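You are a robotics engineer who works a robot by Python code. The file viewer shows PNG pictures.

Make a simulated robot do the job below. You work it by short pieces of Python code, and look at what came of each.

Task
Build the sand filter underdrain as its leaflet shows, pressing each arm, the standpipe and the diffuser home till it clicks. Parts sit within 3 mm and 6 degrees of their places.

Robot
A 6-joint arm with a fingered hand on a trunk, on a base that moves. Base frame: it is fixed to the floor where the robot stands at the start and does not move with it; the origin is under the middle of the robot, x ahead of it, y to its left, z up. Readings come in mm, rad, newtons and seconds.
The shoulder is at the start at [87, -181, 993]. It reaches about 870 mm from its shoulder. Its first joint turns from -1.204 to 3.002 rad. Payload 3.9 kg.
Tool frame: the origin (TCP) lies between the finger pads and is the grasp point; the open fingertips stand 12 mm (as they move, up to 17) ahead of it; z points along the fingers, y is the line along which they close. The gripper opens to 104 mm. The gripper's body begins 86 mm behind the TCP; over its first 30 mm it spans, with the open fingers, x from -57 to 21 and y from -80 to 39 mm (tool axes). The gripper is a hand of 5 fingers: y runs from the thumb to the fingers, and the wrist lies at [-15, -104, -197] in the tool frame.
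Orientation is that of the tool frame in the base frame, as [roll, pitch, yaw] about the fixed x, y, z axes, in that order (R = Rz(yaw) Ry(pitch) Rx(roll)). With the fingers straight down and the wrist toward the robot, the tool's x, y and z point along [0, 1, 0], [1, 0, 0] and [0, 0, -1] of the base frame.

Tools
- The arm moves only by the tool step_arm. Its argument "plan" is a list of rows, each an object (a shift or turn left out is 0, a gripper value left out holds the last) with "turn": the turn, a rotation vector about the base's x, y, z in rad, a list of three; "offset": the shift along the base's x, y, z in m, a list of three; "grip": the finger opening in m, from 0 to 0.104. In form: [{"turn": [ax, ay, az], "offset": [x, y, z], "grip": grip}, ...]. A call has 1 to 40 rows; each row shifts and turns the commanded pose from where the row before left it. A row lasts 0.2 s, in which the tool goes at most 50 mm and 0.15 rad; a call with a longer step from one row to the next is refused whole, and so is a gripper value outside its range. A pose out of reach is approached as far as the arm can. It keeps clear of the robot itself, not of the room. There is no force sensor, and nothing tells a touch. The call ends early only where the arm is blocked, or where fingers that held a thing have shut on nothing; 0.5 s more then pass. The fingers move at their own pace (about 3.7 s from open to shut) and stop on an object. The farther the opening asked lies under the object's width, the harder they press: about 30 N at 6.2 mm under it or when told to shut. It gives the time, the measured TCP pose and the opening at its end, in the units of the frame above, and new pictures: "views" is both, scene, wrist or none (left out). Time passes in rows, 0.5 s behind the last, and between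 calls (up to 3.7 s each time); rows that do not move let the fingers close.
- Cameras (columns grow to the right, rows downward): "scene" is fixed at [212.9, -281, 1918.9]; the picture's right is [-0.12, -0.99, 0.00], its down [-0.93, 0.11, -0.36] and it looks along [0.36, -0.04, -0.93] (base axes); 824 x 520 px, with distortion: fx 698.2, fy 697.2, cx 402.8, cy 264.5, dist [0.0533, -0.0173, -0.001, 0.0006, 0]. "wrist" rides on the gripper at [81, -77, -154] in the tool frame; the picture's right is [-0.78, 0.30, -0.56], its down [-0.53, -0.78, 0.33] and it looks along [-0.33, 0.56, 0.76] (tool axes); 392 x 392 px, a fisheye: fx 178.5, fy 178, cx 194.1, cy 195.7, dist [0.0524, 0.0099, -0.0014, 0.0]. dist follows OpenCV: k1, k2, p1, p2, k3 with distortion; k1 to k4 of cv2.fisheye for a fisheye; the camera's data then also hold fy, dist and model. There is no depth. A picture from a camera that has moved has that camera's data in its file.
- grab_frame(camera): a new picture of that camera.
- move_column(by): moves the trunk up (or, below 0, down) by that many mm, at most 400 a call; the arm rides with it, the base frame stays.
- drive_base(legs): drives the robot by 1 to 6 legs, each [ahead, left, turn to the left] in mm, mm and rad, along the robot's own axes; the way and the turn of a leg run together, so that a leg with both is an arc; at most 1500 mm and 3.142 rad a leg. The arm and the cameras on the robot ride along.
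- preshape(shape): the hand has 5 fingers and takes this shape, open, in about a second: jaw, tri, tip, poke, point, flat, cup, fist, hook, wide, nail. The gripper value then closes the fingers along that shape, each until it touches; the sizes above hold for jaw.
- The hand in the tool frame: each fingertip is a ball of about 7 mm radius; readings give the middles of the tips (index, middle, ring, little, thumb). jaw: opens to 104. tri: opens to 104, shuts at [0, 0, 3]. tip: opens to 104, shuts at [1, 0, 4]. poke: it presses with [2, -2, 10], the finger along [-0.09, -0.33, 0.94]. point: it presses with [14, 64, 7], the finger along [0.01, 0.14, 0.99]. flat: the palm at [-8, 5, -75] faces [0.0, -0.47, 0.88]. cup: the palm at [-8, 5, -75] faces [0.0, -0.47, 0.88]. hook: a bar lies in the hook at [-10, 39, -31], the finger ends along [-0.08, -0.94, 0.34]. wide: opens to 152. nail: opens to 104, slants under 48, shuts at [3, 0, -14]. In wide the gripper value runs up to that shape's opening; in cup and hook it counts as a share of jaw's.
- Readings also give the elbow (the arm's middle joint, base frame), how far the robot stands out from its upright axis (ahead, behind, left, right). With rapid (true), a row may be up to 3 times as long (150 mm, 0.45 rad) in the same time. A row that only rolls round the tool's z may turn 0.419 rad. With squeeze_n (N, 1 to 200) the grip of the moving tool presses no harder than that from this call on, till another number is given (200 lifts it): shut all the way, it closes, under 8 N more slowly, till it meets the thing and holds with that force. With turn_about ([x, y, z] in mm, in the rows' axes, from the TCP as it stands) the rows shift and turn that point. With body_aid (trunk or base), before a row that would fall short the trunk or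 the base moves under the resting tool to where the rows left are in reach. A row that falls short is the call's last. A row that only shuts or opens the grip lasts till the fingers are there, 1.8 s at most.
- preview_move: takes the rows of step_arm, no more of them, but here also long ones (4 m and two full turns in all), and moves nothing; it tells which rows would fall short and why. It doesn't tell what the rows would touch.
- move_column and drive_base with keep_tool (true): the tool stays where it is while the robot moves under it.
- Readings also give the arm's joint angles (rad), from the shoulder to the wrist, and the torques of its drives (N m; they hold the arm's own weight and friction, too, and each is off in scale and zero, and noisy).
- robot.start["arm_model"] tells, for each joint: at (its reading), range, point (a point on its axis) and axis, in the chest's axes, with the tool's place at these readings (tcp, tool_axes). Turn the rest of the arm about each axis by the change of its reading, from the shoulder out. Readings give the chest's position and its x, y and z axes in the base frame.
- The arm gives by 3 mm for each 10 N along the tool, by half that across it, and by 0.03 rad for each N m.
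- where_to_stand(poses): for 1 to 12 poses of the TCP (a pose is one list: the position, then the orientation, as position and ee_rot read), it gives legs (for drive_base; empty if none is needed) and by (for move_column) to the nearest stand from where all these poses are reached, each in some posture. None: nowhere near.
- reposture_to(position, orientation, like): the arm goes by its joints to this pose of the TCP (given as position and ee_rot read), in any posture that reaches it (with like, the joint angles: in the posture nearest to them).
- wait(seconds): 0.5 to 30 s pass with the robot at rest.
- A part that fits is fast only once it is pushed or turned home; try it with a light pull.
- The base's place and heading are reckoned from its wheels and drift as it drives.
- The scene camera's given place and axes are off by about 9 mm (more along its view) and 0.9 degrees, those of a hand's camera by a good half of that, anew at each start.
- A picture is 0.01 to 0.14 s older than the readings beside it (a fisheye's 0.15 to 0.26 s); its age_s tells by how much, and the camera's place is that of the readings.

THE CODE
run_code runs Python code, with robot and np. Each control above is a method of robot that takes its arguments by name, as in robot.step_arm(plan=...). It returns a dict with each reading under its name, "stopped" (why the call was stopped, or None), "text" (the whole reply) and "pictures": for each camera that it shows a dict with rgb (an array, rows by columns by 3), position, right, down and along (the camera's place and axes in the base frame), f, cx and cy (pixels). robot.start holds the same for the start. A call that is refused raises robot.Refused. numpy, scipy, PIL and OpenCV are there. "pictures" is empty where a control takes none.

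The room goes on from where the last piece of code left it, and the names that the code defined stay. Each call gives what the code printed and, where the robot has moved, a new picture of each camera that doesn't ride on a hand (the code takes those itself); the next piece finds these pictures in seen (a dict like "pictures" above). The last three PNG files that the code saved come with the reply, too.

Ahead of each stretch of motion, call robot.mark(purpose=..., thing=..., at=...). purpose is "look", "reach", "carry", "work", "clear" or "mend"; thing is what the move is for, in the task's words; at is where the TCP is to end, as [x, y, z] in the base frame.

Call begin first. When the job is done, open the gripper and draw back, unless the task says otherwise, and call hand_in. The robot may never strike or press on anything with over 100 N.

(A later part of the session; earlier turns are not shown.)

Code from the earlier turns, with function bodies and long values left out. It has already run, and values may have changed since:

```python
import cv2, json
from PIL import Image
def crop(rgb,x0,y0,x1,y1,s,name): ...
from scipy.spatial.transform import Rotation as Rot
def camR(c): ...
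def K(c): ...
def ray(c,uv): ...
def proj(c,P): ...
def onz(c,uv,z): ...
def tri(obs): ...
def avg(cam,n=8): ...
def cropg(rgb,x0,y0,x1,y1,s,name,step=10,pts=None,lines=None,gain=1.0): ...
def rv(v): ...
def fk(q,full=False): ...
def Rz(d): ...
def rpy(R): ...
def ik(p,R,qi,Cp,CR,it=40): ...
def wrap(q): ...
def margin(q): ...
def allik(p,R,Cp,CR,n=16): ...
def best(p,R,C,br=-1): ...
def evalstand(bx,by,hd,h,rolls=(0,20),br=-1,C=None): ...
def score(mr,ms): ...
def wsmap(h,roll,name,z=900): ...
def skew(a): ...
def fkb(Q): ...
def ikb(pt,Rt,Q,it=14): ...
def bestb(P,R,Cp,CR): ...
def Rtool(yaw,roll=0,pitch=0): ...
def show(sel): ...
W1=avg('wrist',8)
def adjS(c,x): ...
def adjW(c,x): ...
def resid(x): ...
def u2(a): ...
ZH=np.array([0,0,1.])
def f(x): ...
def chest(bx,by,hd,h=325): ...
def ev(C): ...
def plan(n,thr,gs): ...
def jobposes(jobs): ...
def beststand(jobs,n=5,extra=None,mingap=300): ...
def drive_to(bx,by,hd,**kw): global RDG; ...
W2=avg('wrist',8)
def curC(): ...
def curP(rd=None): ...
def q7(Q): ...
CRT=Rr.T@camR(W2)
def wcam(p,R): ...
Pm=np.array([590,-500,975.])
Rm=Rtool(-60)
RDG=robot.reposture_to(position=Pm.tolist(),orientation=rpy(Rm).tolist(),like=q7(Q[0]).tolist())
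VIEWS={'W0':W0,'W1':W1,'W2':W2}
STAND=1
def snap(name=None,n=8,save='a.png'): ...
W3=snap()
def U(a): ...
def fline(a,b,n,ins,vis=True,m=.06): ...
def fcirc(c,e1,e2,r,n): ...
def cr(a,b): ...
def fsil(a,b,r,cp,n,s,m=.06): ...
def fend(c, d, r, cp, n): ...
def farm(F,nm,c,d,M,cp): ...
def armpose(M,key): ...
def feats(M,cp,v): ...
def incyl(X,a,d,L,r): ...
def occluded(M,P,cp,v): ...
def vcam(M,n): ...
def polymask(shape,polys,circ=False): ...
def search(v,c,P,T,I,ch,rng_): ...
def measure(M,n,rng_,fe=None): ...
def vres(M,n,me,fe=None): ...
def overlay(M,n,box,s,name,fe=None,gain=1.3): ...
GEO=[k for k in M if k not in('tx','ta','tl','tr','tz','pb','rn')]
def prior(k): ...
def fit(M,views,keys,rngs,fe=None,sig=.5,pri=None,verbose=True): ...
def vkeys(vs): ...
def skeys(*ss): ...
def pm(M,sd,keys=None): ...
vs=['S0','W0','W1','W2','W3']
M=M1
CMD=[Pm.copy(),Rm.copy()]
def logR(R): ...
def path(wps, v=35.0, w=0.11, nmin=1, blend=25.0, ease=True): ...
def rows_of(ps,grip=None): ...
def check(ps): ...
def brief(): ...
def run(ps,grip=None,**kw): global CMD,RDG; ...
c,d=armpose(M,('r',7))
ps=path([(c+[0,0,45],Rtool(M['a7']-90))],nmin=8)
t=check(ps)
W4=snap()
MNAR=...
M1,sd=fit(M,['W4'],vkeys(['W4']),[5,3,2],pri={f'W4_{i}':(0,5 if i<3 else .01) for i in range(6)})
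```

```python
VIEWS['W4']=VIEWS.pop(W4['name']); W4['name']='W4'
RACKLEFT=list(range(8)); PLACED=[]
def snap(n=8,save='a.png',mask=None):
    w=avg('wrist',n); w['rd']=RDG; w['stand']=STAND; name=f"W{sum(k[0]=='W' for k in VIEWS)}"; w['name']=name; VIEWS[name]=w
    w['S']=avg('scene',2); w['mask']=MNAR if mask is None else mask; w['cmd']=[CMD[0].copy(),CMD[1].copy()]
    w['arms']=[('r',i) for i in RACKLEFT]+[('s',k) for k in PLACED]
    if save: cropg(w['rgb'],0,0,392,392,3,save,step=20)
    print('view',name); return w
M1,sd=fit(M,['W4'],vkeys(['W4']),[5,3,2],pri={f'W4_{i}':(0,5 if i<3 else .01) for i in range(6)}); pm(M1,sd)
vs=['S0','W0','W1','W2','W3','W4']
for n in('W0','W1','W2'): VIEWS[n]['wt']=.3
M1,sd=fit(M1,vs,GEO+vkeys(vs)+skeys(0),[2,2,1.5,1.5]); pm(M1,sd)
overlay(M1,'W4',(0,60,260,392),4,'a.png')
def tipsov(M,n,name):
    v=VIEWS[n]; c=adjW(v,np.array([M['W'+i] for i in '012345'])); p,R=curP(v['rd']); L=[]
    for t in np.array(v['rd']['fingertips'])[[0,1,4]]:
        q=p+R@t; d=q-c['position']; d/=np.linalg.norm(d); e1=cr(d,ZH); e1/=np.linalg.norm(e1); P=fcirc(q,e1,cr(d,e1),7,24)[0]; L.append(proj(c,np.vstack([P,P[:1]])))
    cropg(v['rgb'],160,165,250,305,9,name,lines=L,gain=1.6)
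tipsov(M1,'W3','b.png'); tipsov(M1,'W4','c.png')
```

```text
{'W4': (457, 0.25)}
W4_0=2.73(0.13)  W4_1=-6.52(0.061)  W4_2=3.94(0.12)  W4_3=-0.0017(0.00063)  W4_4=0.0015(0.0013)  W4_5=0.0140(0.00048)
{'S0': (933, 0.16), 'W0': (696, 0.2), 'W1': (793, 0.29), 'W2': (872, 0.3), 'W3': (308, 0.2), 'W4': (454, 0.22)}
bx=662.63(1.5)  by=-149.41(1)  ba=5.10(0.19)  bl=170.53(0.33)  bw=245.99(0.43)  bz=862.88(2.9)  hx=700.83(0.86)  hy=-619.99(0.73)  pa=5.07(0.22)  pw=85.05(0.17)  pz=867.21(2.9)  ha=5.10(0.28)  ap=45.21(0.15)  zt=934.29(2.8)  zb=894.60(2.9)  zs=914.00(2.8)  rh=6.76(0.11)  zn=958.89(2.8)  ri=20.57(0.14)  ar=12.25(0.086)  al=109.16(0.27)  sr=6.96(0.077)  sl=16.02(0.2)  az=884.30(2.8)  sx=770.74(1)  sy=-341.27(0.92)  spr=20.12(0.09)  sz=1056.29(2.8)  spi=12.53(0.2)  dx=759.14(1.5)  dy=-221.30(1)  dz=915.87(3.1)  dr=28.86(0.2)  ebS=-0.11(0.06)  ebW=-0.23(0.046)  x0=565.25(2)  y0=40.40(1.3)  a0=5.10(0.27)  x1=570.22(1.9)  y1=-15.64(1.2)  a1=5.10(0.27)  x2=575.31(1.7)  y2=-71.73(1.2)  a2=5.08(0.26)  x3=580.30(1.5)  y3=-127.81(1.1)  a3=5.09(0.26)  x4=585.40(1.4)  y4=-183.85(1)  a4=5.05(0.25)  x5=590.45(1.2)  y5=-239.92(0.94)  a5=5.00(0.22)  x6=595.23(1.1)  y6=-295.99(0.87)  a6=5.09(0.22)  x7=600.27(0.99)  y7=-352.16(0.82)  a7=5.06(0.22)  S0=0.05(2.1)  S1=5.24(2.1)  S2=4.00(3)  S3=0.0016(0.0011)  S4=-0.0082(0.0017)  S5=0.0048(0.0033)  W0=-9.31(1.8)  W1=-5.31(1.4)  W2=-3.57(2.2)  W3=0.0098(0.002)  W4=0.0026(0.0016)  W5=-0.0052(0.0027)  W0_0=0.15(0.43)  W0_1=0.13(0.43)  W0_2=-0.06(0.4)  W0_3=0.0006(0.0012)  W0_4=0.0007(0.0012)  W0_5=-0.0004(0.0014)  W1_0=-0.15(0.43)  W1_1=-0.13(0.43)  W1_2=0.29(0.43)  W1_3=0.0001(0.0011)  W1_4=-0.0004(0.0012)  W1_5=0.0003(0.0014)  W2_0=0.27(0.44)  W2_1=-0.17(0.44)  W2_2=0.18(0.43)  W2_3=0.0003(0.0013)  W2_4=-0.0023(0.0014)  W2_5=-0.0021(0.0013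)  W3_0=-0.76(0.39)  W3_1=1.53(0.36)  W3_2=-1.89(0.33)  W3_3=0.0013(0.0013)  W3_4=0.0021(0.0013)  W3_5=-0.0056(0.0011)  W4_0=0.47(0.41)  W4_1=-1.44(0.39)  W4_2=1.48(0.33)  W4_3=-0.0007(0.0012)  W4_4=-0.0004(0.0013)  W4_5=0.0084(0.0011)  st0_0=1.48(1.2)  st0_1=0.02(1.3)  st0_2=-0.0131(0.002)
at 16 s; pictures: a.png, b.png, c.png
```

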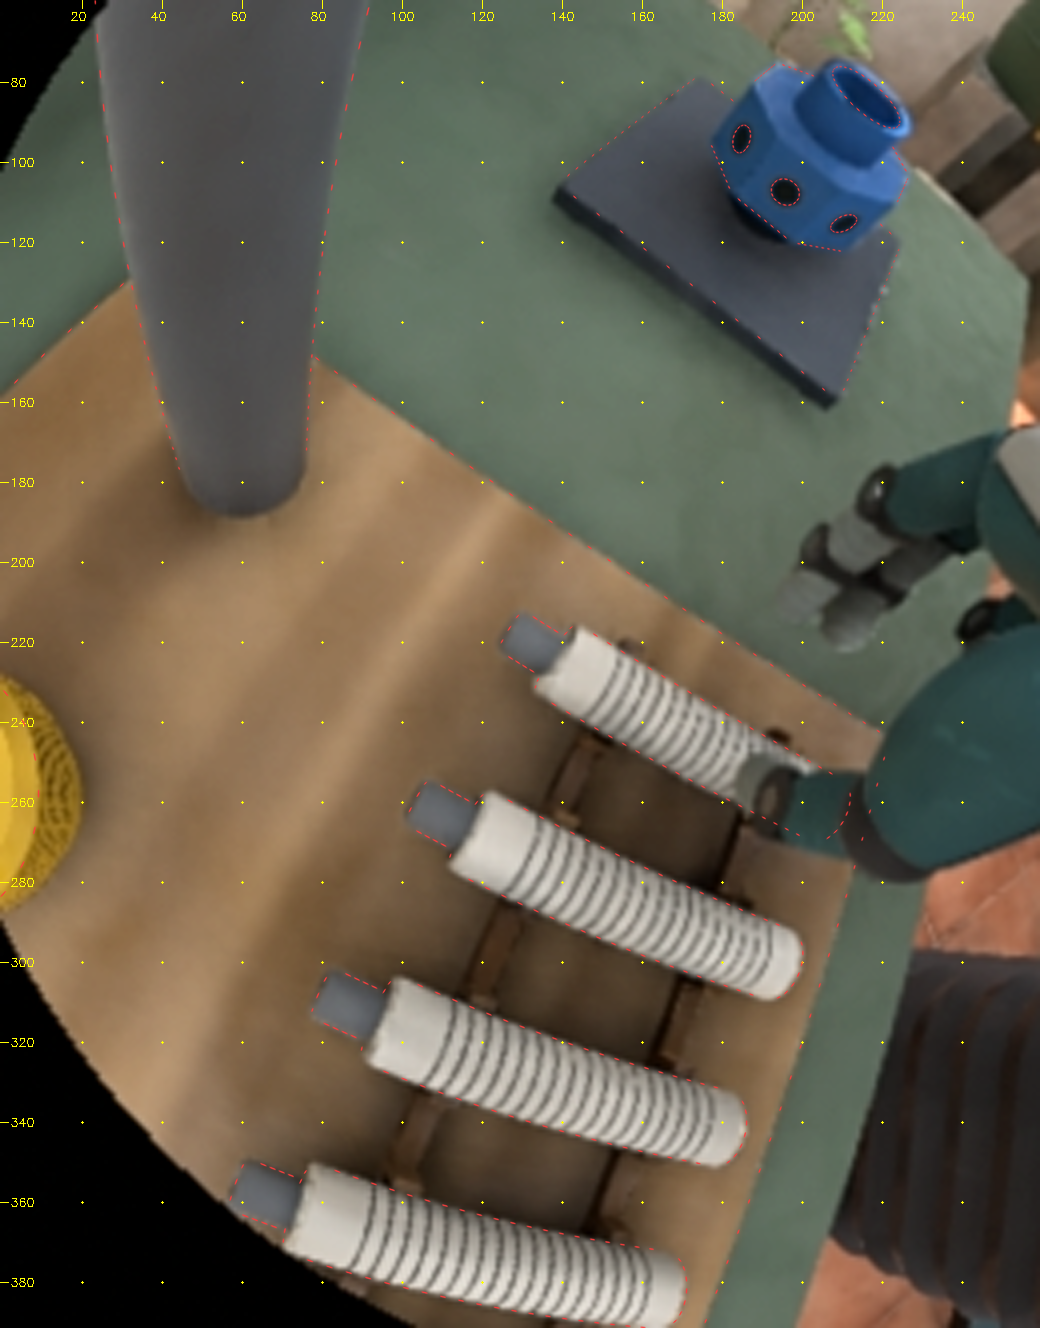

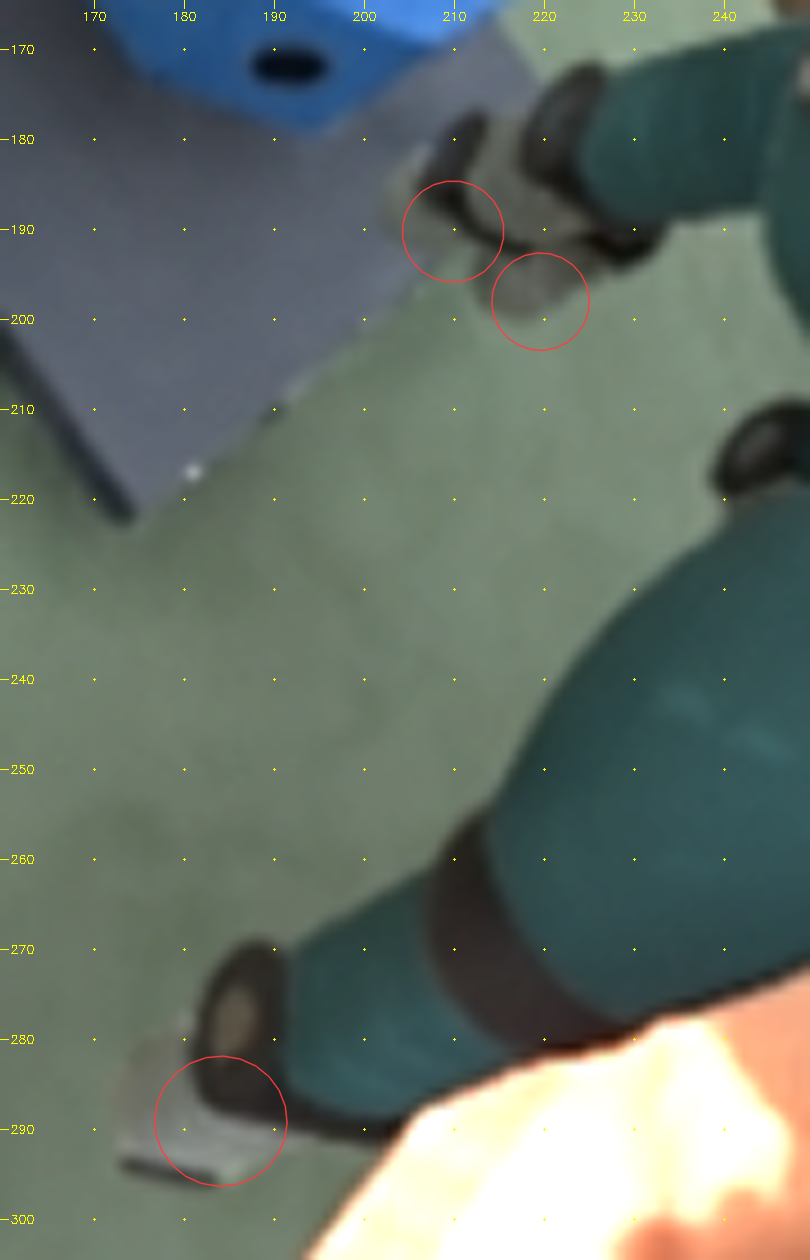

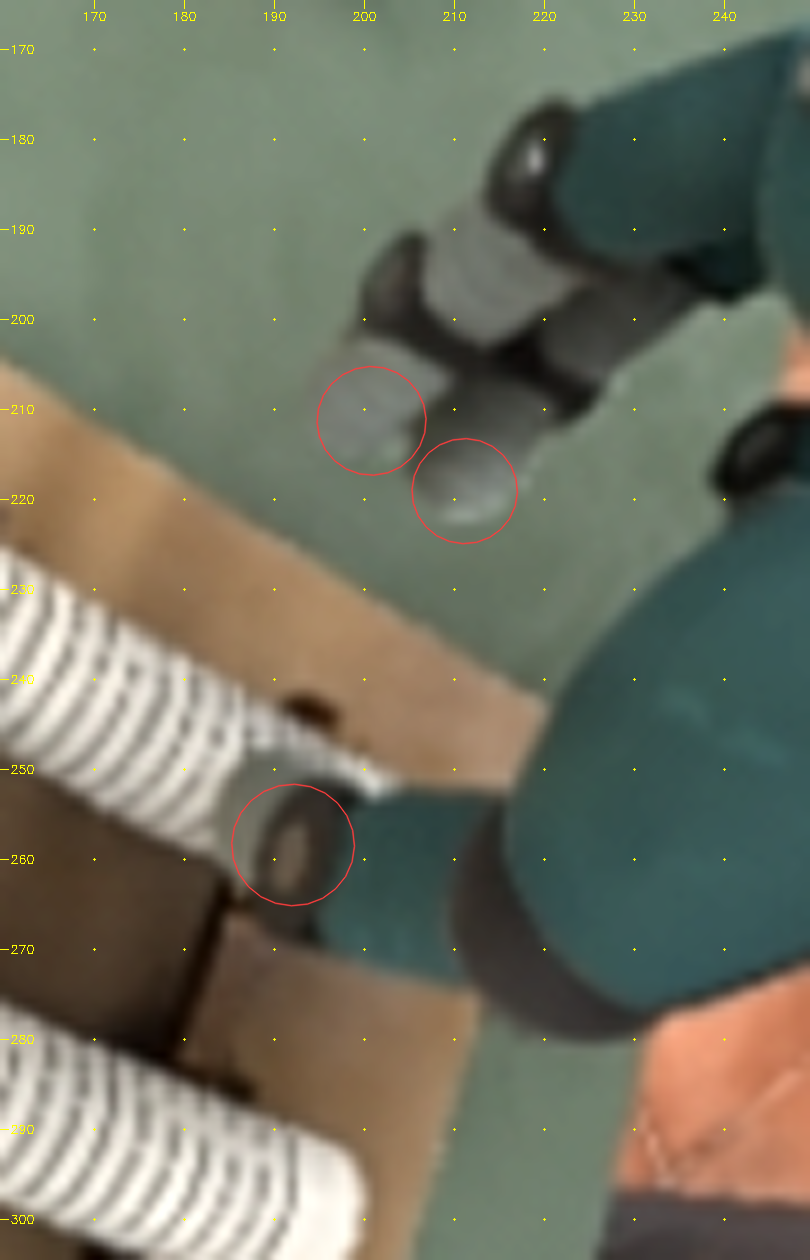

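```python
g=robot.grab_frame(camera='wrist'); print(g['text'],g['taken'],g['pictures']['wrist']['age_s'])
Wx=avg('wrist',8); print(Wx['position'],W4['position'],Wx['sd'],W4['sd'],W3['sd'],W2['sd'],W1['sd'])
def shift(a,b,box):
    x0,y0,x1,y1=box; A=a['rgbf'].mean(2).astype(np.float32)[y0:y1,x0:x1]; B=b['rgbf'].mean(2).astype(np.float32)[y0:y1,x0:x1]
    return cv2.findTransformECC(A,B,np.eye(2,3,dtype=np.float32),cv2.MOTION_TRANSLATION)[1][:,2]
print(shift(W4,Wx,(70,200,180,380)),shift(W4,Wx,(130,70,230,170)),shift(W4['S'],Wx['S'],(290,190,460,260)))
```

```text
taken  0.23
[ 672.6 -273.9 1087.9] [ 672.6 -273.9 1087.9] 1.9979063035949205 3.1268125588934654 2.825624797012072 2.5503642197370167 4.316007162130267
Traceback (most recent call last):
  File "code31", line 7, in <module>
    print(shift(W4,Wx,(70,200,180,380)),shift(W4,Wx,(130,70,230,170)),shift(W4['S'],Wx['S'],(290,190,460,260)))
                                                                                    ~~^^^^^
KeyError: 'S'
at 16 s; pictures: none, as the robot has not moved
```

```python
Wx['S']=avg('scene',2)
print(shift(W4,Wx,(70,200,180,380)),shift(W4,Wx,(130,70,230,170)),shift(W4['S'],Wx['S'],(290,190,460,260)))
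fr=[avg('wrist',1) for i in range(6)]
for f in fr: print(f['age_s'],shift(Wx,f,(70,200,180,380)),f['rgbf'].mean())
for n in ('W0','W1','W2','W3','W4'):
    rd=VIEWS[n]['rd']; p,R=fk(np.array(rd['joint angles'])); CR=np.array(rd['chest axes']).T; pp,RR_=curP(rd)
    print(n,CR@p+rd['chest position']-pp,logR(CR@R@RR_.T), RR_.T@(VIEWS[n]['position']-pp), logR(RR_.T@camR(VIEWS[n])@CRT.T))
```

```text
[-0.001  0.   ] [-0.002 -0.   ] [0.    0.002]
0.23 [ 0.    -0.001] 65.00454888588088
0.23 [-0.001 -0.002] 65.10308638761627
0.23 [-0.004 -0.   ] 61.62773757462168
0.23 [ 0.003 -0.001] 70.22075654241289
0.23 [0.001 0.001] 67.1458268256282
0.23 [-0.005  0.001] 61.92786425794808
W0 [-1.068  4.625  2.638] [-0.003 -0.004  0.001] [  80.785  -77.409 -153.758] [-0.001  0.001 -0.003]
W1 [-1.797  3.925  2.962] [-0.004 -0.002 -0.001] [  80.131  -77.339 -153.704] [ 0.001  0.001 -0.002]
W2 [-3.724  3.328  3.724] [-0.001 -0.003 -0.002] [  81.917  -76.885 -153.901] [ 0. -0. -0.]
W3 [-2.428  1.189  3.307] [-0.004 -0.003 -0.002] [  81.369  -77.052 -152.269] [-0.     0.    -0.004]
W4 [-2.15   1.541  3.574] [-0.005 -0.005 -0.004] [  80.554  -76.655 -154.104] [-0.001  0.002  0.001]
at 16 s; pictures: none, as the robot has not moved
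```

```python
RDG=robot.wait(seconds=0.5); brief(); print(RDG['fingertips'])
Wx=avg('wrist',4); Wx['S']=avg('scene',2); print(Wx['position'],W4['position'],logR(camR(Wx)@camR(W4).T))
print(shift(W4,Wx,(70,200,180,380)),shift(W4,Wx,(130,70,230,170)),shift(W4['S'],Wx['S'],(290,190,460,260)))
```

```text
t=16.8 stop=None p=[ 598.7 -358.3  934.7] dp=[0.4 0.4 0. ] dr=[-1.  3.  6.] g=39.0 q=[0.613, -0.164, 0.0, 1.072, -0.773, -1.868, 1.773] tq=[15.8, -1.49, -0.08, 6.32, -1.22, -0.07, -0.04] chest=[2.6, -306.7, 1341.8]
[[8.0, 27.2, 3.8], [-9.1, 26.6, 4.6], [-24.9, -7.0, -54.6], [-36.4, -7.8, -61.6], [0.1, -27.8, 3.2]]
[ 672.9 -274.3 1088.9] [ 672.6 -273.9 1087.9] [ 0.004 -0.002  0.001]
[ 4.253 -3.634] [ 0.638 -2.814] [-0.05   0.141]
at 17 s; pictures: scene
```

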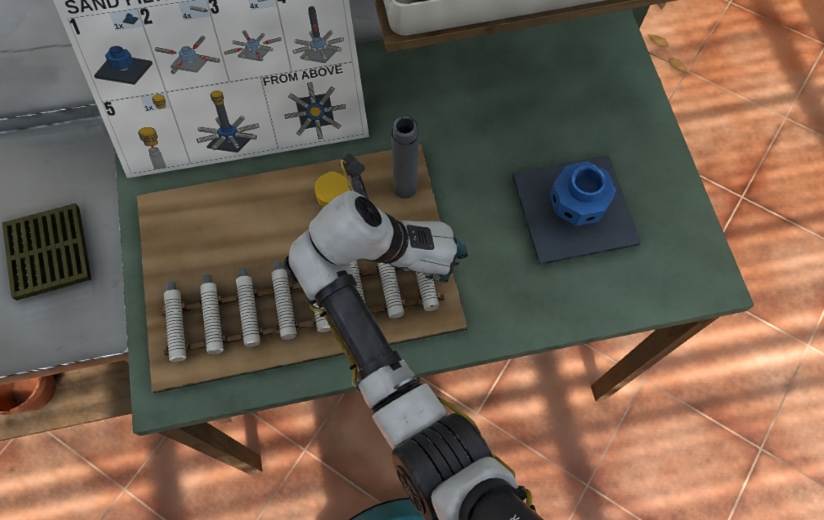

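```python
Wx['rd']=RDG
al=[VIEWS[n] for n in ('W0','W1','W2','W3','W4')]+[Wx]
CT=np.mean([curP(v['rd'])[1].T@(v['position']-curP(v['rd'])[0]) for v in al],0); CRT=Rot.from_matrix([curP(v['rd'])[1].T@camR(v) for v in al]).mean().as_matrix(); print(CT)
def regview(w,rds,mask=None):
    name=f"W{sum(k[0]=='W' for k in VIEWS)}"; w['name']=name; VIEWS[name]=w; w['stand']=STAND
    Rc=Rot.from_matrix(camR(w)).as_matrix()@CRT.T
    R=Rot.from_matrix([curP(r)[1] for r in rds]+[Rc]).mean().as_matrix(); p=np.mean([curP(r)[0] for r in rds]+[w['position']-R@CT],0)
    w['raw']=(w['position'].copy(),camR(w)); w.update(wcam(p,R)); w['rd']=dict(rds[-1],position=p.tolist(),ee_rot=rpy(R).tolist())
    w['mask']=MNAR if mask is None else mask; w['cmd']=[CMD[0].copy(),CMD[1].copy()]
    w['arms']=[('r',i) for i in RACKLEFT]+[('s',k) for k in PLACED]; w['pipe']=PIPE; w['dif']=DIF; return w
PIPE=DIF=True
def snap(n=6,save='a.png',mask=None):
    global RDG
    r0=RDG; RDG=robot.wait(seconds=0.5)
    same=np.linalg.norm(curP(r0)[0]-curP()[0])<2
    w=regview(avg('wrist',n),[r0,RDG] if same else [RDG],mask); w['S']=avg('scene',2)
    if save: cropg(w['rgb'],0,0,392,392,3,save,step=20)
    p,R=curP(w['rd']); print('view',w['name'],p.round(1),'dp',(p-CMD[0]).round(1),'dr',(logR(R@CMD[1].T)*1000).round(),'g',RDG['grip_width'],'tq',RDG['joint torques']); return w
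W5=regview(Wx,[W4['rd'],RDG])
PRI={}
for n,k in(('W4',30),('W3',4),('W1',4)):
    for i in range(6): PRI[f'{n}_{i}']=(0,k*(.45 if i<3 else .0017))
vs=['S0','W0','W1','W2','W3','W4','W5']
M1,sd=fit(M,['W4'],vkeys(['W4']),[5,3,2],pri=PRI); pm(M1,sd)
M1,sd=fit(M1,['W5'],vkeys(['W5']),[5,3,2],pri={f'W5_{i}':(0,5 if i<3 else .01) for i in range(6)}); pm(M1,sd)
M1,sd=fit(M1,vs,GEO+vkeys(vs)+skeys(0),[2,2,1.5,1.5],pri=PRI); pm(M1,sd)
tipsov(M1,'W3','b.png'); tipsov(M1,'W5','c.png')
```

```text
[  81.008  -76.986 -153.704]
{'W4': (457, 0.25)}
W4_0=2.73(0.13)  W4_1=-6.53(0.061)  W4_2=3.95(0.12)  W4_3=-0.0016(0.00063)  W4_4=0.0015(0.0013)  W4_5=0.0141(0.00048)
{'W5': (469, 0.24)}
W5_0=2.44(0.12)  W5_1=-0.63(0.058)  W5_2=1.50(0.11)  W5_3=-0.0018(0.00059)  W5_4=0.0018(0.0012)  W5_5=-0.0013(0.00046)
{'S0': (933, 0.17), 'W0': (698, 0.2), 'W1': (791, 0.27), 'W2': (870, 0.26), 'W3': (307, 0.17), 'W4': (453, 0.18), 'W5': (466, 0.16)}
bx=658.59(1.7)  by=-154.91(1.2)  ba=5.10(0.25)  bl=169.34(0.38)  bw=244.45(0.52)  bz=866.03(2.9)  hx=696.96(1)  hy=-622.85(0.82)  pa=5.07(0.26)  pw=84.48(0.19)  pz=869.21(2.9)  ha=5.17(0.3)  ap=44.99(0.14)  zt=935.99(2.9)  zb=896.63(2.9)  zs=915.95(2.9)  rh=6.72(0.096)  zn=960.50(2.9)  ri=20.25(0.14)  ar=12.17(0.076)  al=108.41(0.29)  sr=6.94(0.065)  sl=15.78(0.18)  az=887.41(2.9)  sx=766.08(1.1)  sy=-345.73(1.1)  spr=19.94(0.08)  sz=1058.29(2.9)  spi=12.44(0.2)  dx=754.82(1.6)  dy=-226.59(1.2)  dz=918.04(3.1)  dr=28.76(0.2)  ebS=-0.10(0.054)  ebW=-0.23(0.044)  x0=561.99(2.4)  y0=33.66(1.5)  a0=5.09(0.31)  x1=566.90(2.2)  y1=-22.06(1.4)  a1=5.09(0.31)  x2=571.94(2)  y2=-77.83(1.3)  a2=5.07(0.3)  x3=576.86(1.8)  y3=-133.58(1.2)  a3=5.08(0.3)  x4=581.75(1.6)  y4=-189.27(1.1)  a4=5.15(0.28)  x5=586.87(1.4)  y5=-245.06(1)  a5=5.06(0.26)  x6=591.82(1.2)  y6=-300.76(0.94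)  a6=5.13(0.26)  x7=596.81(1.1)  y7=-356.45(0.87)  a7=5.02(0.26)  S0=0.51(2.2)  S1=-0.70(2.2)  S2=1.05(3.1)  S3=0.0026(0.0011)  S4=-0.0067(0.0016)  S5=0.0050(0.0042)  W0=-5.36(1.9)  W1=-4.23(1.5)  W2=-2.32(2.2)  W3=0.0055(0.0026)  W4=0.0012(0.0019)  W5=-0.0020(0.0033)  W0_0=0.04(0.44)  W0_1=0.06(0.44)  W0_2=0.06(0.41)  W0_3=0.0004(0.0013)  W0_4=-0.0000(0.0013)  W0_5=-0.0002(0.0016)  W1_0=-0.60(1.4)  W1_1=-0.96(1.3)  W1_2=0.48(1.2)  W1_3=-0.0006(0.0021)  W1_4=-0.0011(0.0026)  W1_5=0.0011(0.0025)  W2_0=-0.06(0.45)  W2_1=0.04(0.45)  W2_2=-0.08(0.44)  W2_3=0.0002(0.0013)  W2_4=0.0006(0.0015)  W2_5=0.0012(0.0013)  W3_0=-0.85(0.72)  W3_1=-0.10(0.6)  W3_2=-1.50(0.46)  W3_3=-0.0028(0.0021)  W3_4=0.0032(0.0021)  W3_5=-0.0021(0.0015)  W4_0=0.45(0.47)  W4_1=-6.01(0.44)  W4_2=2.51(0.44)  W4_3=-0.0008(0.0015)  W4_4=0.0003(0.0019)  W4_5=0.0146(0.0014)  W5_0=0.11(0.44)  W5_1=-0.05(0.44)  W5_2=0.08(0.42)  W5_3=-0.0007(0.0013)  W5_4=0.0007(0.0013)  W5_5=-0.0008(0.0013)  st0_0=1.45(1.3)  st0_1=0.85(1.4)  st0_2=-0.0084(0.0025)
at 17 s; pictures: b.png, c.png
```

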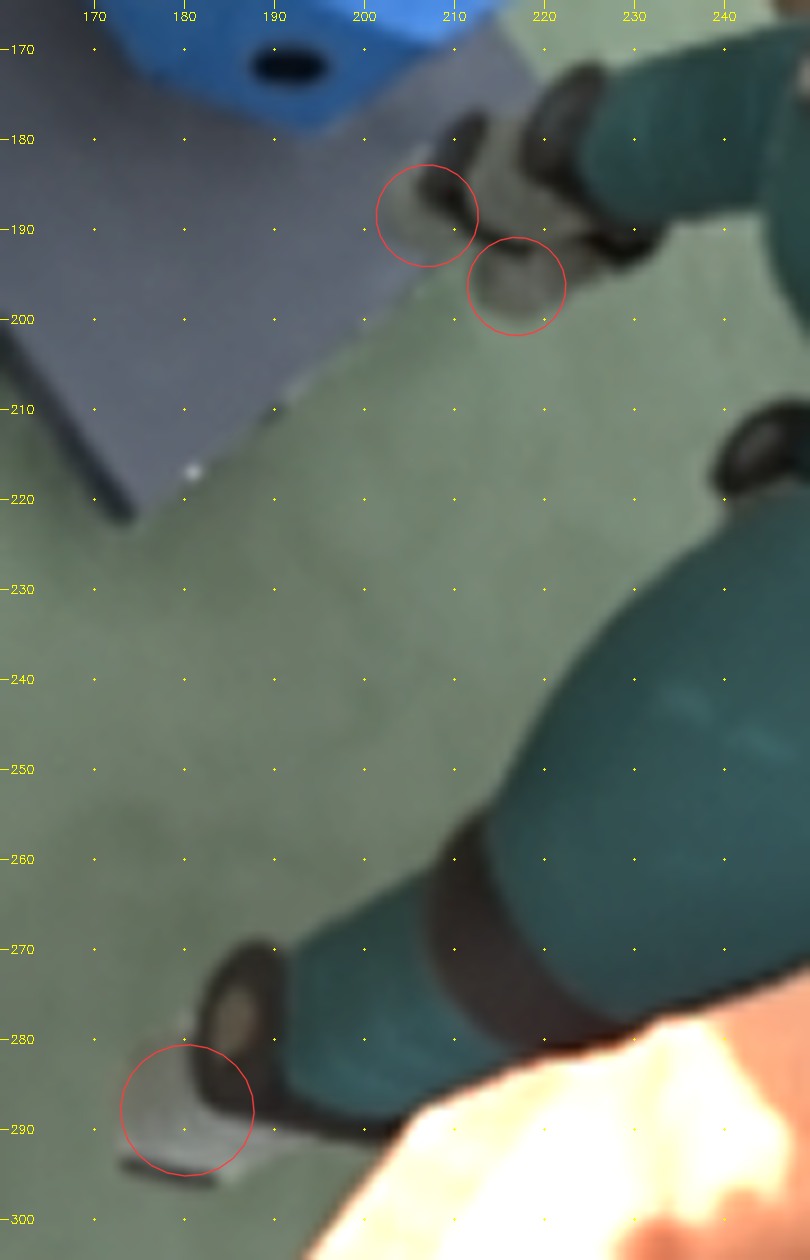

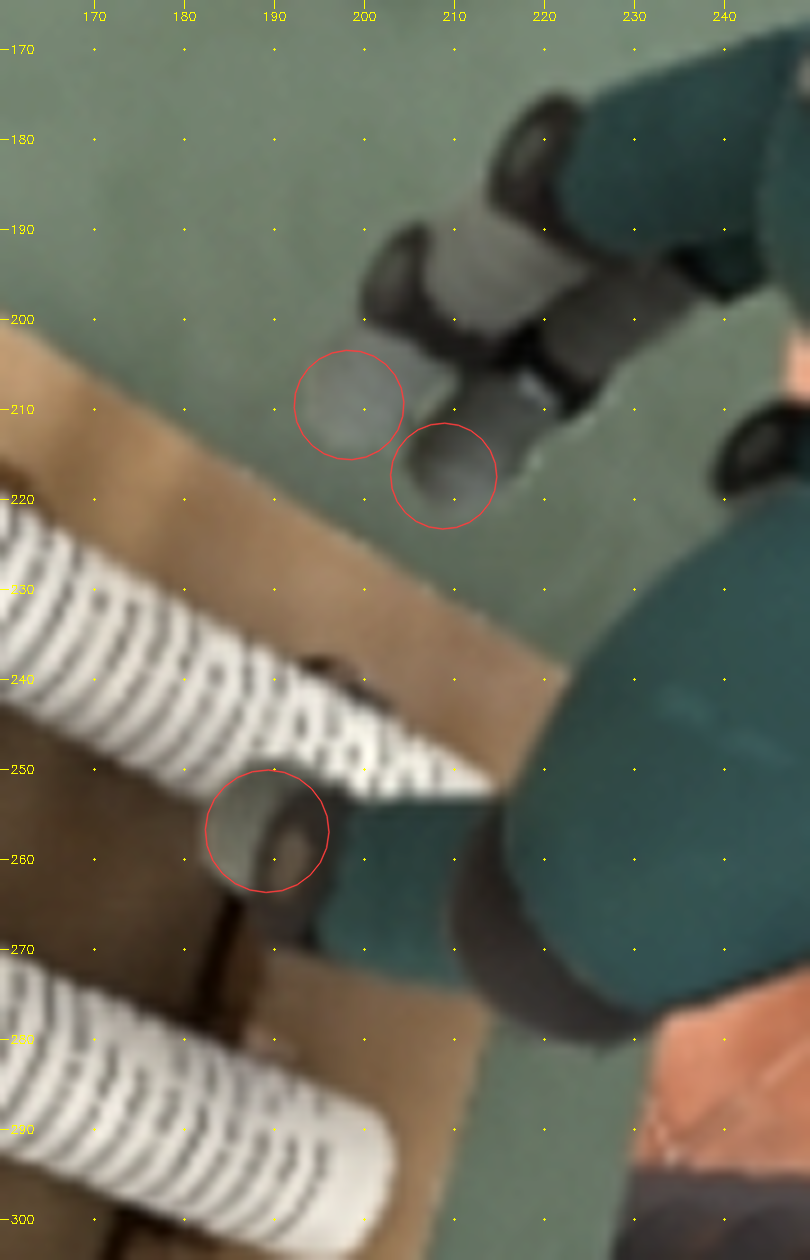

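```python
M=M1; c,d=armpose(M,('r',7))
robot.mark(purpose='reach',thing='arm',at=(c+[0,0,2.5]).round().tolist())
run(path([(c+[-.3,-.4,2.5],Rtool(M['a7']-90.2))],v=15),grip=None)
W6=snap(save=None)
run([tuple(CMD)],grip=0); print(RDG['fingertips'])
W7=snap(save=None); print(RDG['fingertips'])
cropg(W6['rgb'],90,160,280,330,6,'a.png'); cropg(W7['rgb'],90,160,280,330,6,'b.png')
```

```text
t=18.0 stop=None p=[ 593.5 -357.8  889. ] dp=[-3.  -1.  -0.9] dr=[-2.  4. -2.] g=39.0 q=[0.593, -0.157, 0.0, 0.953, -0.744, -1.772, 1.873] tq=[16.43, -2.6, -0.01, 6.28, -1.32, -0.03, 0.02] chest=[2.3, -306.4, 1341.0]
view W6 [ 596.  -357.2  889.9] dp [-0.5 -0.3  0. ] dr [-2.  2. -1.] g 39.0 tq [16.24, -2.46, 0.25, 6.53, -1.24, -0.14, 0.01]
t=20.3 stop=None p=[ 596.1 -357.   889.9] dp=[-0.4 -0.2 -0. ] dr=[ 0.  2. -1.] g=16.1 q=[0.595, -0.159, 0.0, 0.953, -0.745, -1.772, 1.873] tq=[15.34, -1.23, 0.0, 5.75, -1.23, -0.42, -0.02] chest=[2.4, -306.1, 1341.1]
[[6.4, 16.8, 4.1], [-10.7, 17.2, 4.2], [-24.6, -6.7, -61.1], [-36.2, -7.6, -67.3], [-0.2, -13.9, 3.3]]
view W7 [ 596.2 -356.9  889.7] dp [-0.3 -0.1 -0.2] dr [-0.  2.  1.] g 16.1 tq [14.49, -1.24, 0.18, 5.97, -1.24, -0.56, 0.01]
[[6.4, 16.8, 4.1], [-10.7, 17.2, 4.2], [-24.9, -6.0, -64.3], [-36.4, -7.2, -69.0], [-0.6, -14.9, 4.0]]
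at 21 s; pictures: scene, a.png, b.png
```

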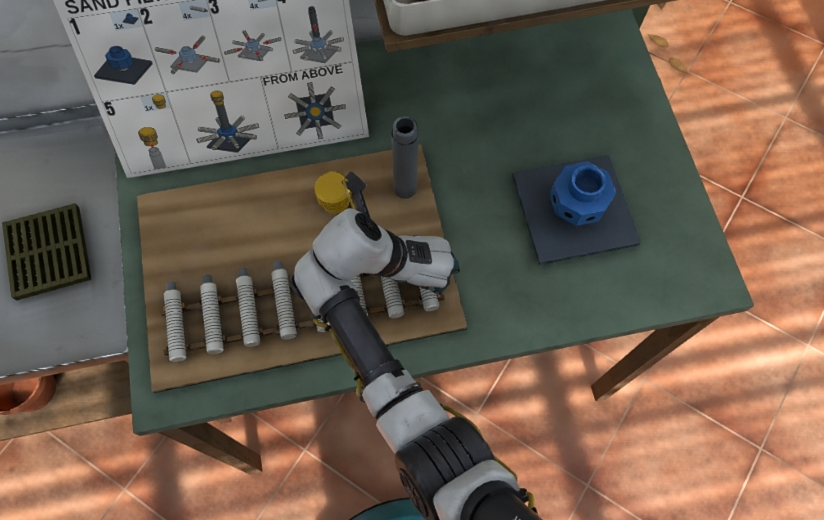

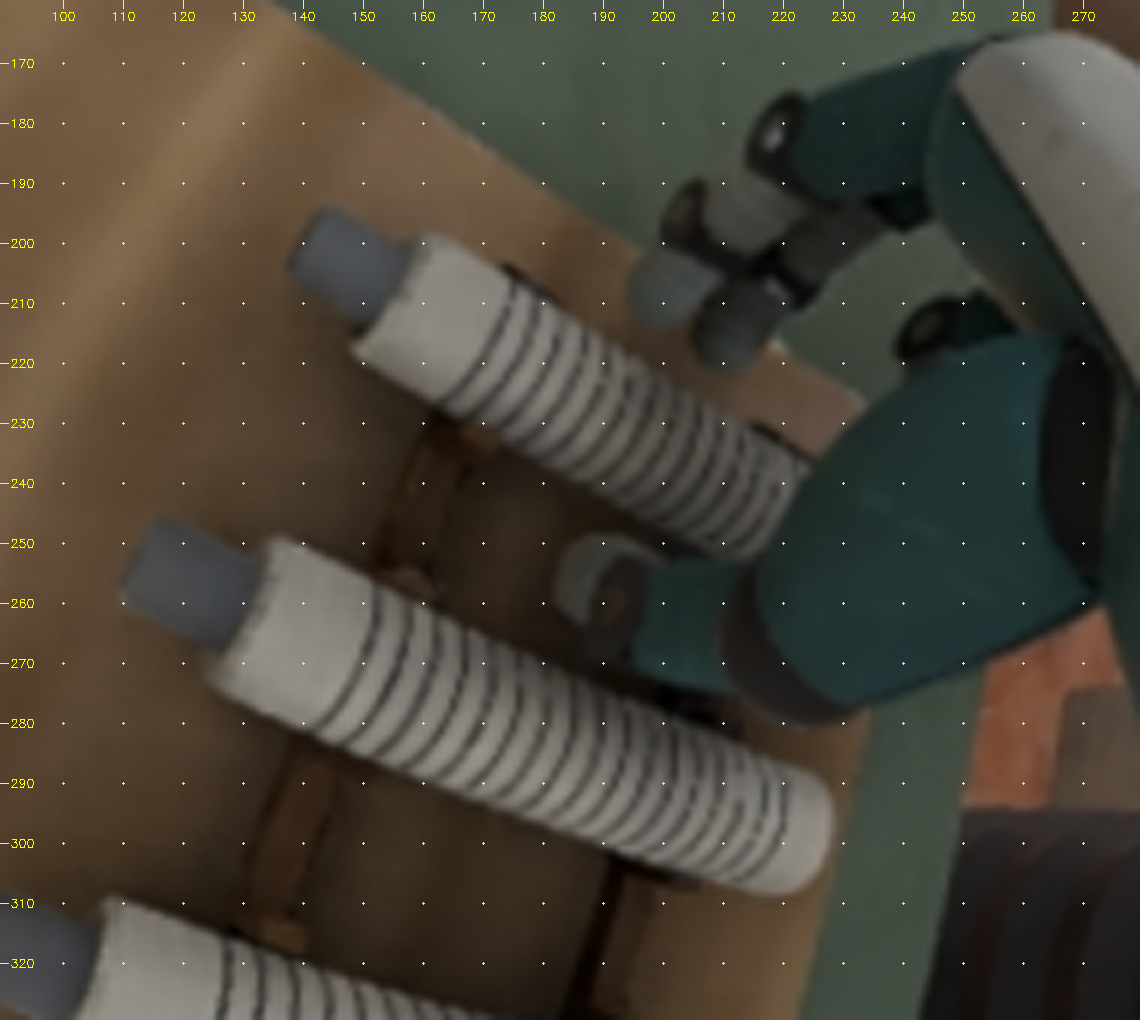

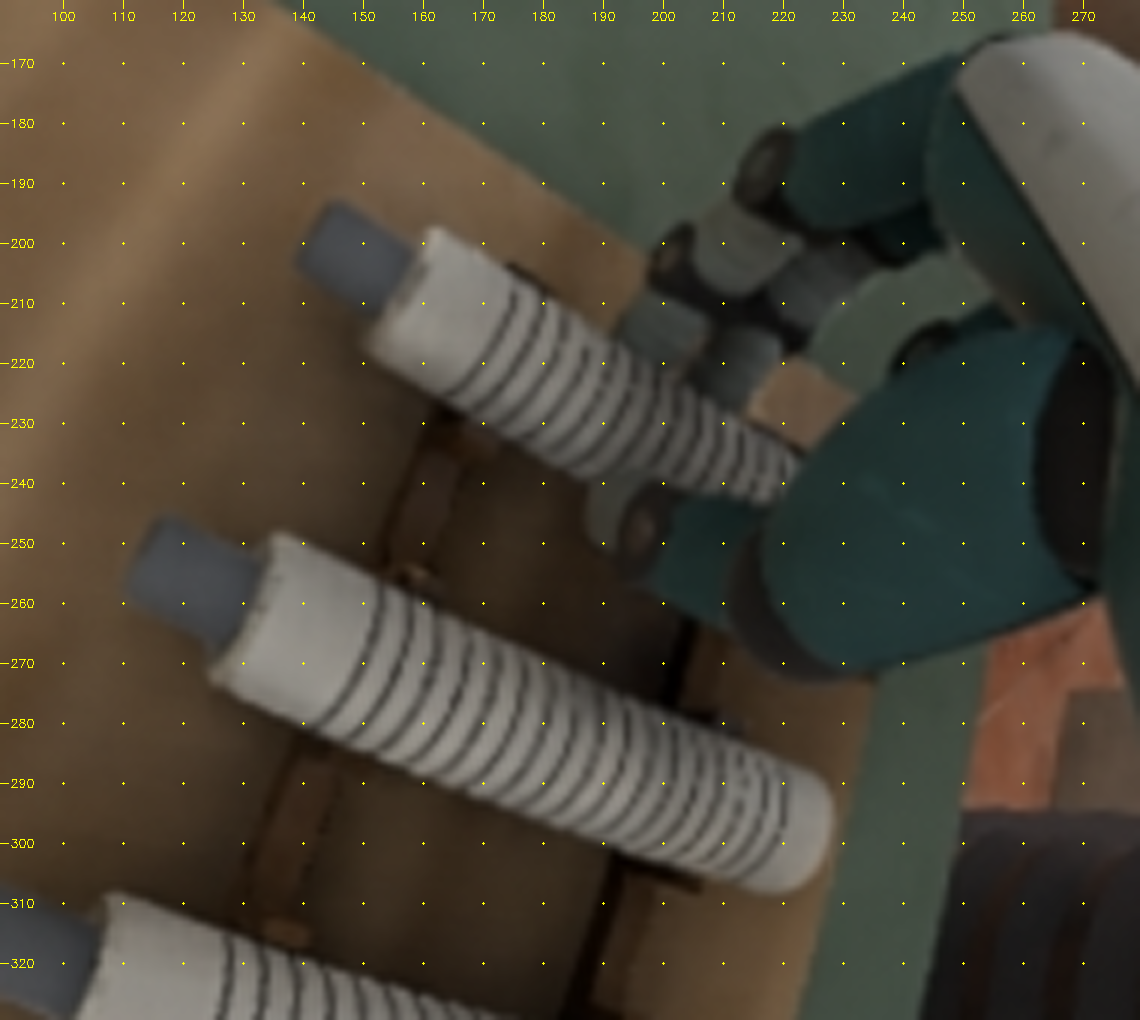

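```python
MCL=polymask((392,392),[[(188,214),(196,196),(213,176),(262,160),(392,230),(392,392),(310,340),(262,275),(228,279),(192,262),(183,247),(184,235),(200,234),(187,220)]],True)
W7['mask']=MCL; RACKLEFT.remove(7); W7['arms']=[('r',i) for i in RACKLEFT]; W7['occ']=[armpose(M,('r',7))]
vs=['S0','W0','W1','W2','W3','W4','W5','W6','W7']
M,sd=fit(M,vs,GEO+vkeys(vs)+skeys(0),[2.5,1.5,1.5],pri=PRI); pm(M,sd,GEO+vkeys(['W5','W6','W7']))
def vtool(M,n):
    c=vcam(M,n); x=np.array([M['W'+i] for i in '012345']); R=camR(c)@rv(x[3:]).T@CRT.T
    return c['position']-R@(CT+CRT@x[:3]),R
def heldpose(M):
    d=np.array([M['gs'],M['gdy']/62,M['gdz']/62]); return np.array([M['gx'],M['gy'],M['gz']]),d/np.linalg.norm(d)
def fheld(M,cp,v):
    p,R=vtool(M,v.get('wv',v['name'])); c,d=heldpose(M); F={}; farm(F,'h',p+R@c,R@d,M,cp); return F
GK=['gx','gy','gz','gdy','gdz']
def initheld(M,n,i):
    p,R=vtool(M,n); c,d=armpose(M,('r',i)); c=R.T@(c-p); d=R.T@d
    M.update(gx=c[0],gy=c[1],gz=c[2],gs=np.sign(d[0]),gdy=d[1]*62,gdz=d[2]*62); print('rack pose in hand',[round(M[k],2) for k in GK])
initheld(M,'W6',7)
W6['arms']=W7['arms']
for n in('W6','W7'):
    VIEWS[n]['occ']=[]
    Mh,sd=fit(M,[n],GK,[3,2,1.5,1.5],fe=fheld); pm(Mh,sd)
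W6['arms']=[('r',i) for i in range(8)]; W7['occ']=[armpose(M,('r',7))]
tipsov(M,'W7','c.png'); overlay(Mh,'W7',(120,180,240,270),9,'a.png',fe=fheld)
```

```text
{'S0': (934, 0.17), 'W0': (698, 0.2), 'W1': (790, 0.26), 'W2': (869, 0.27), 'W3': (308, 0.18), 'W4': (453, 0.18), 'W5': (466, 0.15), 'W6': (399, 0.21), 'W7': (376, 0.2)}
bx=658.42(1.7)  by=-155.17(1)  ba=5.15(0.24)  bl=169.10(0.33)  bw=244.13(0.45)  bz=866.53(2.8)  hx=697.14(0.94)  hy=-622.39(0.76)  pa=5.12(0.26)  pw=84.26(0.17)  pz=869.83(2.8)  ha=5.25(0.28)  ap=44.93(0.12)  zt=936.50(2.8)  zb=897.26(2.8)  zs=916.56(2.8)  rh=6.71(0.073)  zn=961.06(2.8)  ri=19.94(0.13)  ar=12.15(0.061)  al=108.35(0.25)  sr=6.95(0.05)  sl=15.66(0.15)  az=887.75(2.8)  sx=765.84(1.1)  sy=-345.63(1)  spr=19.93(0.065)  sz=1058.73(2.8)  spi=12.42(0.2)  dx=754.64(1.5)  dy=-226.69(1.1)  dz=918.42(3.1)  dr=28.75(0.19)  ebS=-0.10(0.045)  ebW=-0.22(0.041)  x0=561.82(2.4)  y0=33.12(1.3)  a0=5.13(0.31)  x1=566.78(2.2)  y1=-22.53(1.2)  a1=5.14(0.31)  x2=571.87(1.9)  y2=-78.22(1.1)  a2=5.12(0.3)  x3=576.84(1.7)  y3=-133.90(1.1)  a3=5.13(0.3)  x4=581.80(1.5)  y4=-189.48(0.97)  a4=5.21(0.26)  x5=586.93(1.3)  y5=-245.22(0.9)  a5=5.10(0.25)  x6=591.95(1.2)  y6=-300.86(0.83)  a6=5.13(0.25)  x7=596.92(1)  y7=-356.49(0.77)  a7=5.08(0.26)  S0=1.33(2.1)  S1=-1.16(2.2)  S2=0.25(3)  S3=0.0026(0.0011)  S4=-0.0065(0.0015)  S5=0.0059(0.0042)  W0=-5.93(1.8)  W1=-4.37(1.5)  W2=-2.12(2.2)  W3=0.0061(0.0025)  W4=0.0021(0.0017)  W5=-0.0030(0.0032)  W5_0=-0.23(0.27)  W5_1=0.02(0.26)  W5_2=0.56(0.26)  W5_3=-0.0004(0.00099)  W5_4=0.0000(0.0012)  W5_5=-0.0009(0.00096)  W6_0=0.06(0.27)  W6_1=-0.19(0.26)  W6_2=-0.57(0.27)  W6_3=0.0001(0.00099)  W6_4=0.0014(0.0011)  W6_5=-0.0003(0.00096)  W7_0=0.27(0.27)  W7_1=0.13(0.26)  W7_2=0.04(0.27)  W7_3=-0.0006(0.001)  W7_4=0.0003(0.0012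)  W7_5=0.0005(0.00096)
rack pose in hand [np.float64(0.93), np.float64(-0.79), np.float64(1.58), np.float64(-0.33), np.float64(-0.25)]
{'W6': (26, 0.15)}
gx=0.46(0.38)  gy=0.88(1.9)  gz=4.60(3.5)  gdy=-1.44(2.8)  gdz=-1.67(5.4)
{'W7': (28, 0.2)}
gx=0.65(0.45)  gy=-1.91(1.6)  gz=-1.65(3.4)  gdy=4.40(1.7)  gdz=7.21(3.5)
at 21 s; pictures: c.png, a.png
```

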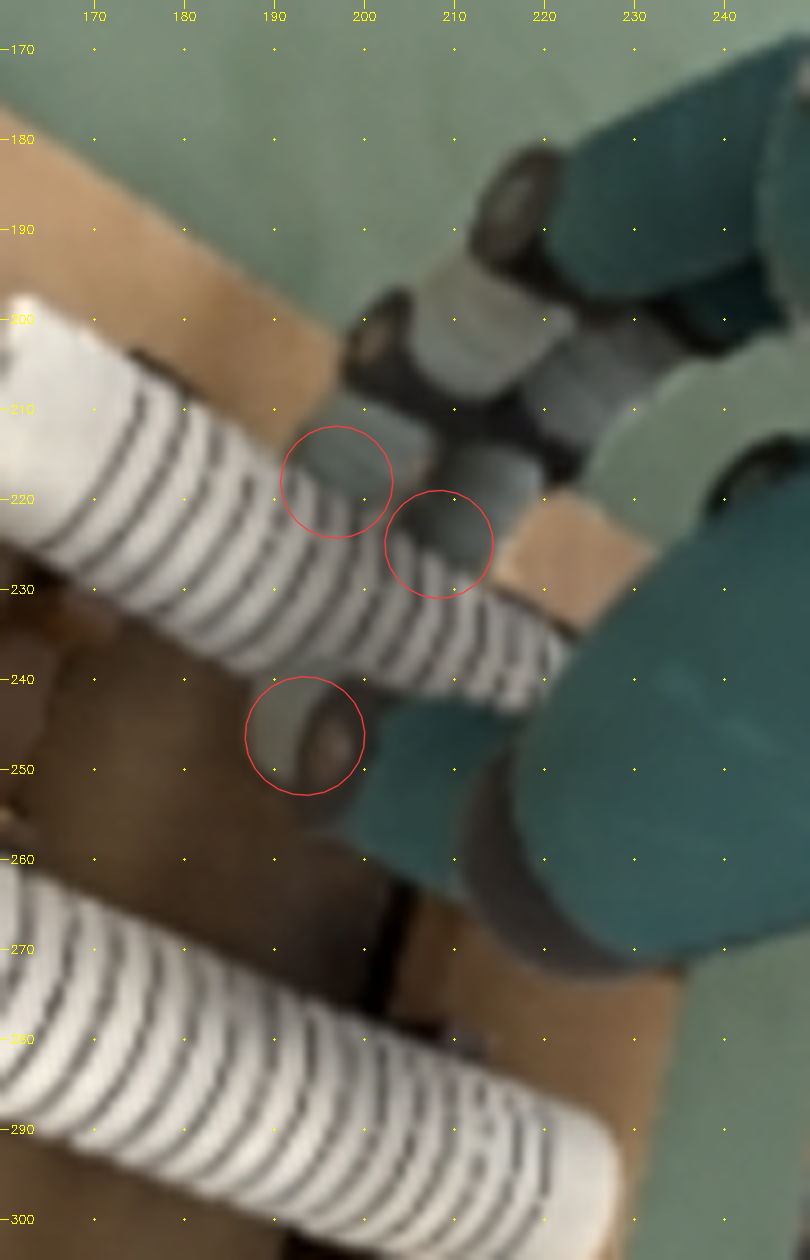

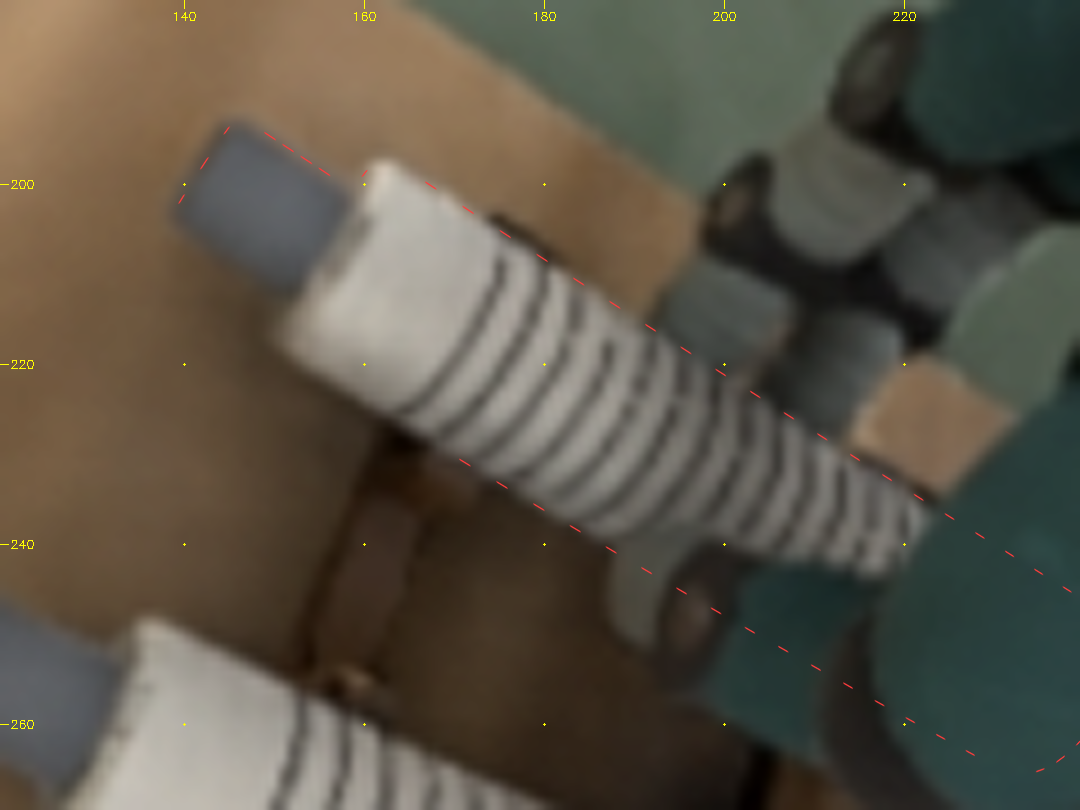

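```python
def unwrap(v,cam,c,d,r,ts,angs):
    e=cam['position']-c; e-=d*(e@d); e/=np.linalg.norm(e); f=cr(d,e)
    P=c+ts[None,:,None]*d+r*(np.cos(angs)[:,None,None]*e+np.sin(angs)[:,None,None]*f)
    uv=proj(cam,P.reshape(-1,3)).reshape(len(angs),len(ts),2).astype(np.float32)
    return cv2.remap(v['rgbf'].mean(2).astype(np.float32),uv[...,0],uv[...,1],cv2.INTER_CUBIC),uv
from scipy.signal import find_peaks
ts=np.arange(-56,56,.1); ims=[]
for n,i in(('W6',6),('W6',5),('W5',6),('W5',5),('W3',7),('W6',7)):
    im,_=unwrap(VIEWS[n],vcam(M,n),*armpose(M,('r',i)),12,ts,np.radians(np.linspace(-55,55,110))); ims.append(im)
    pr=im.mean(0); k,_=find_peaks(-pr,prominence=8); print(n,i,ts[k].round(1))
Image.fromarray(np.clip(np.vstack(ims)*1.3,0,255).astype(np.uint8)).save('a.png')
```

```text
W6 6 [-41.3 -36.4 -31.2 -26.3 -21.3 -16.4 -11.5  -6.5  -1.5   3.5   8.5  13.5  18.5  23.5  28.4  33.3  38.3]
W6 5 [-41.5 -36.6 -31.5 -26.4 -21.5 -16.5 -11.6  -6.6  -1.6   3.4   8.4  13.4  18.3  23.3  28.2  33.2  38.2]
W5 6 [-41.1 -36.1 -31.3 -26.3 -21.4 -16.4 -11.3  -6.4  -1.3   3.7   8.5  13.6  18.5  23.5  28.5  33.5  38.4]
W5 5 [-41.2 -36.4 -31.3 -26.4 -21.4 -16.4 -11.3  -6.4  -1.4   3.5   8.5  13.5  18.4  23.4  28.4  33.4  38.3]
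W3 7 [-41.5 -36.5 -31.5 -26.5 -21.5 -16.6 -11.6  -6.6  -1.6   3.3   8.3  13.3  18.3  23.3  28.2  33.2  38.2]
W6 7 [-29.1 -21.1 -16.2 -11.4  -6.3  -1.4   3.6   8.6  13.5  18.5  23.5  28.5  33.5  38.5]
at 21 s; pictures: a.png
```

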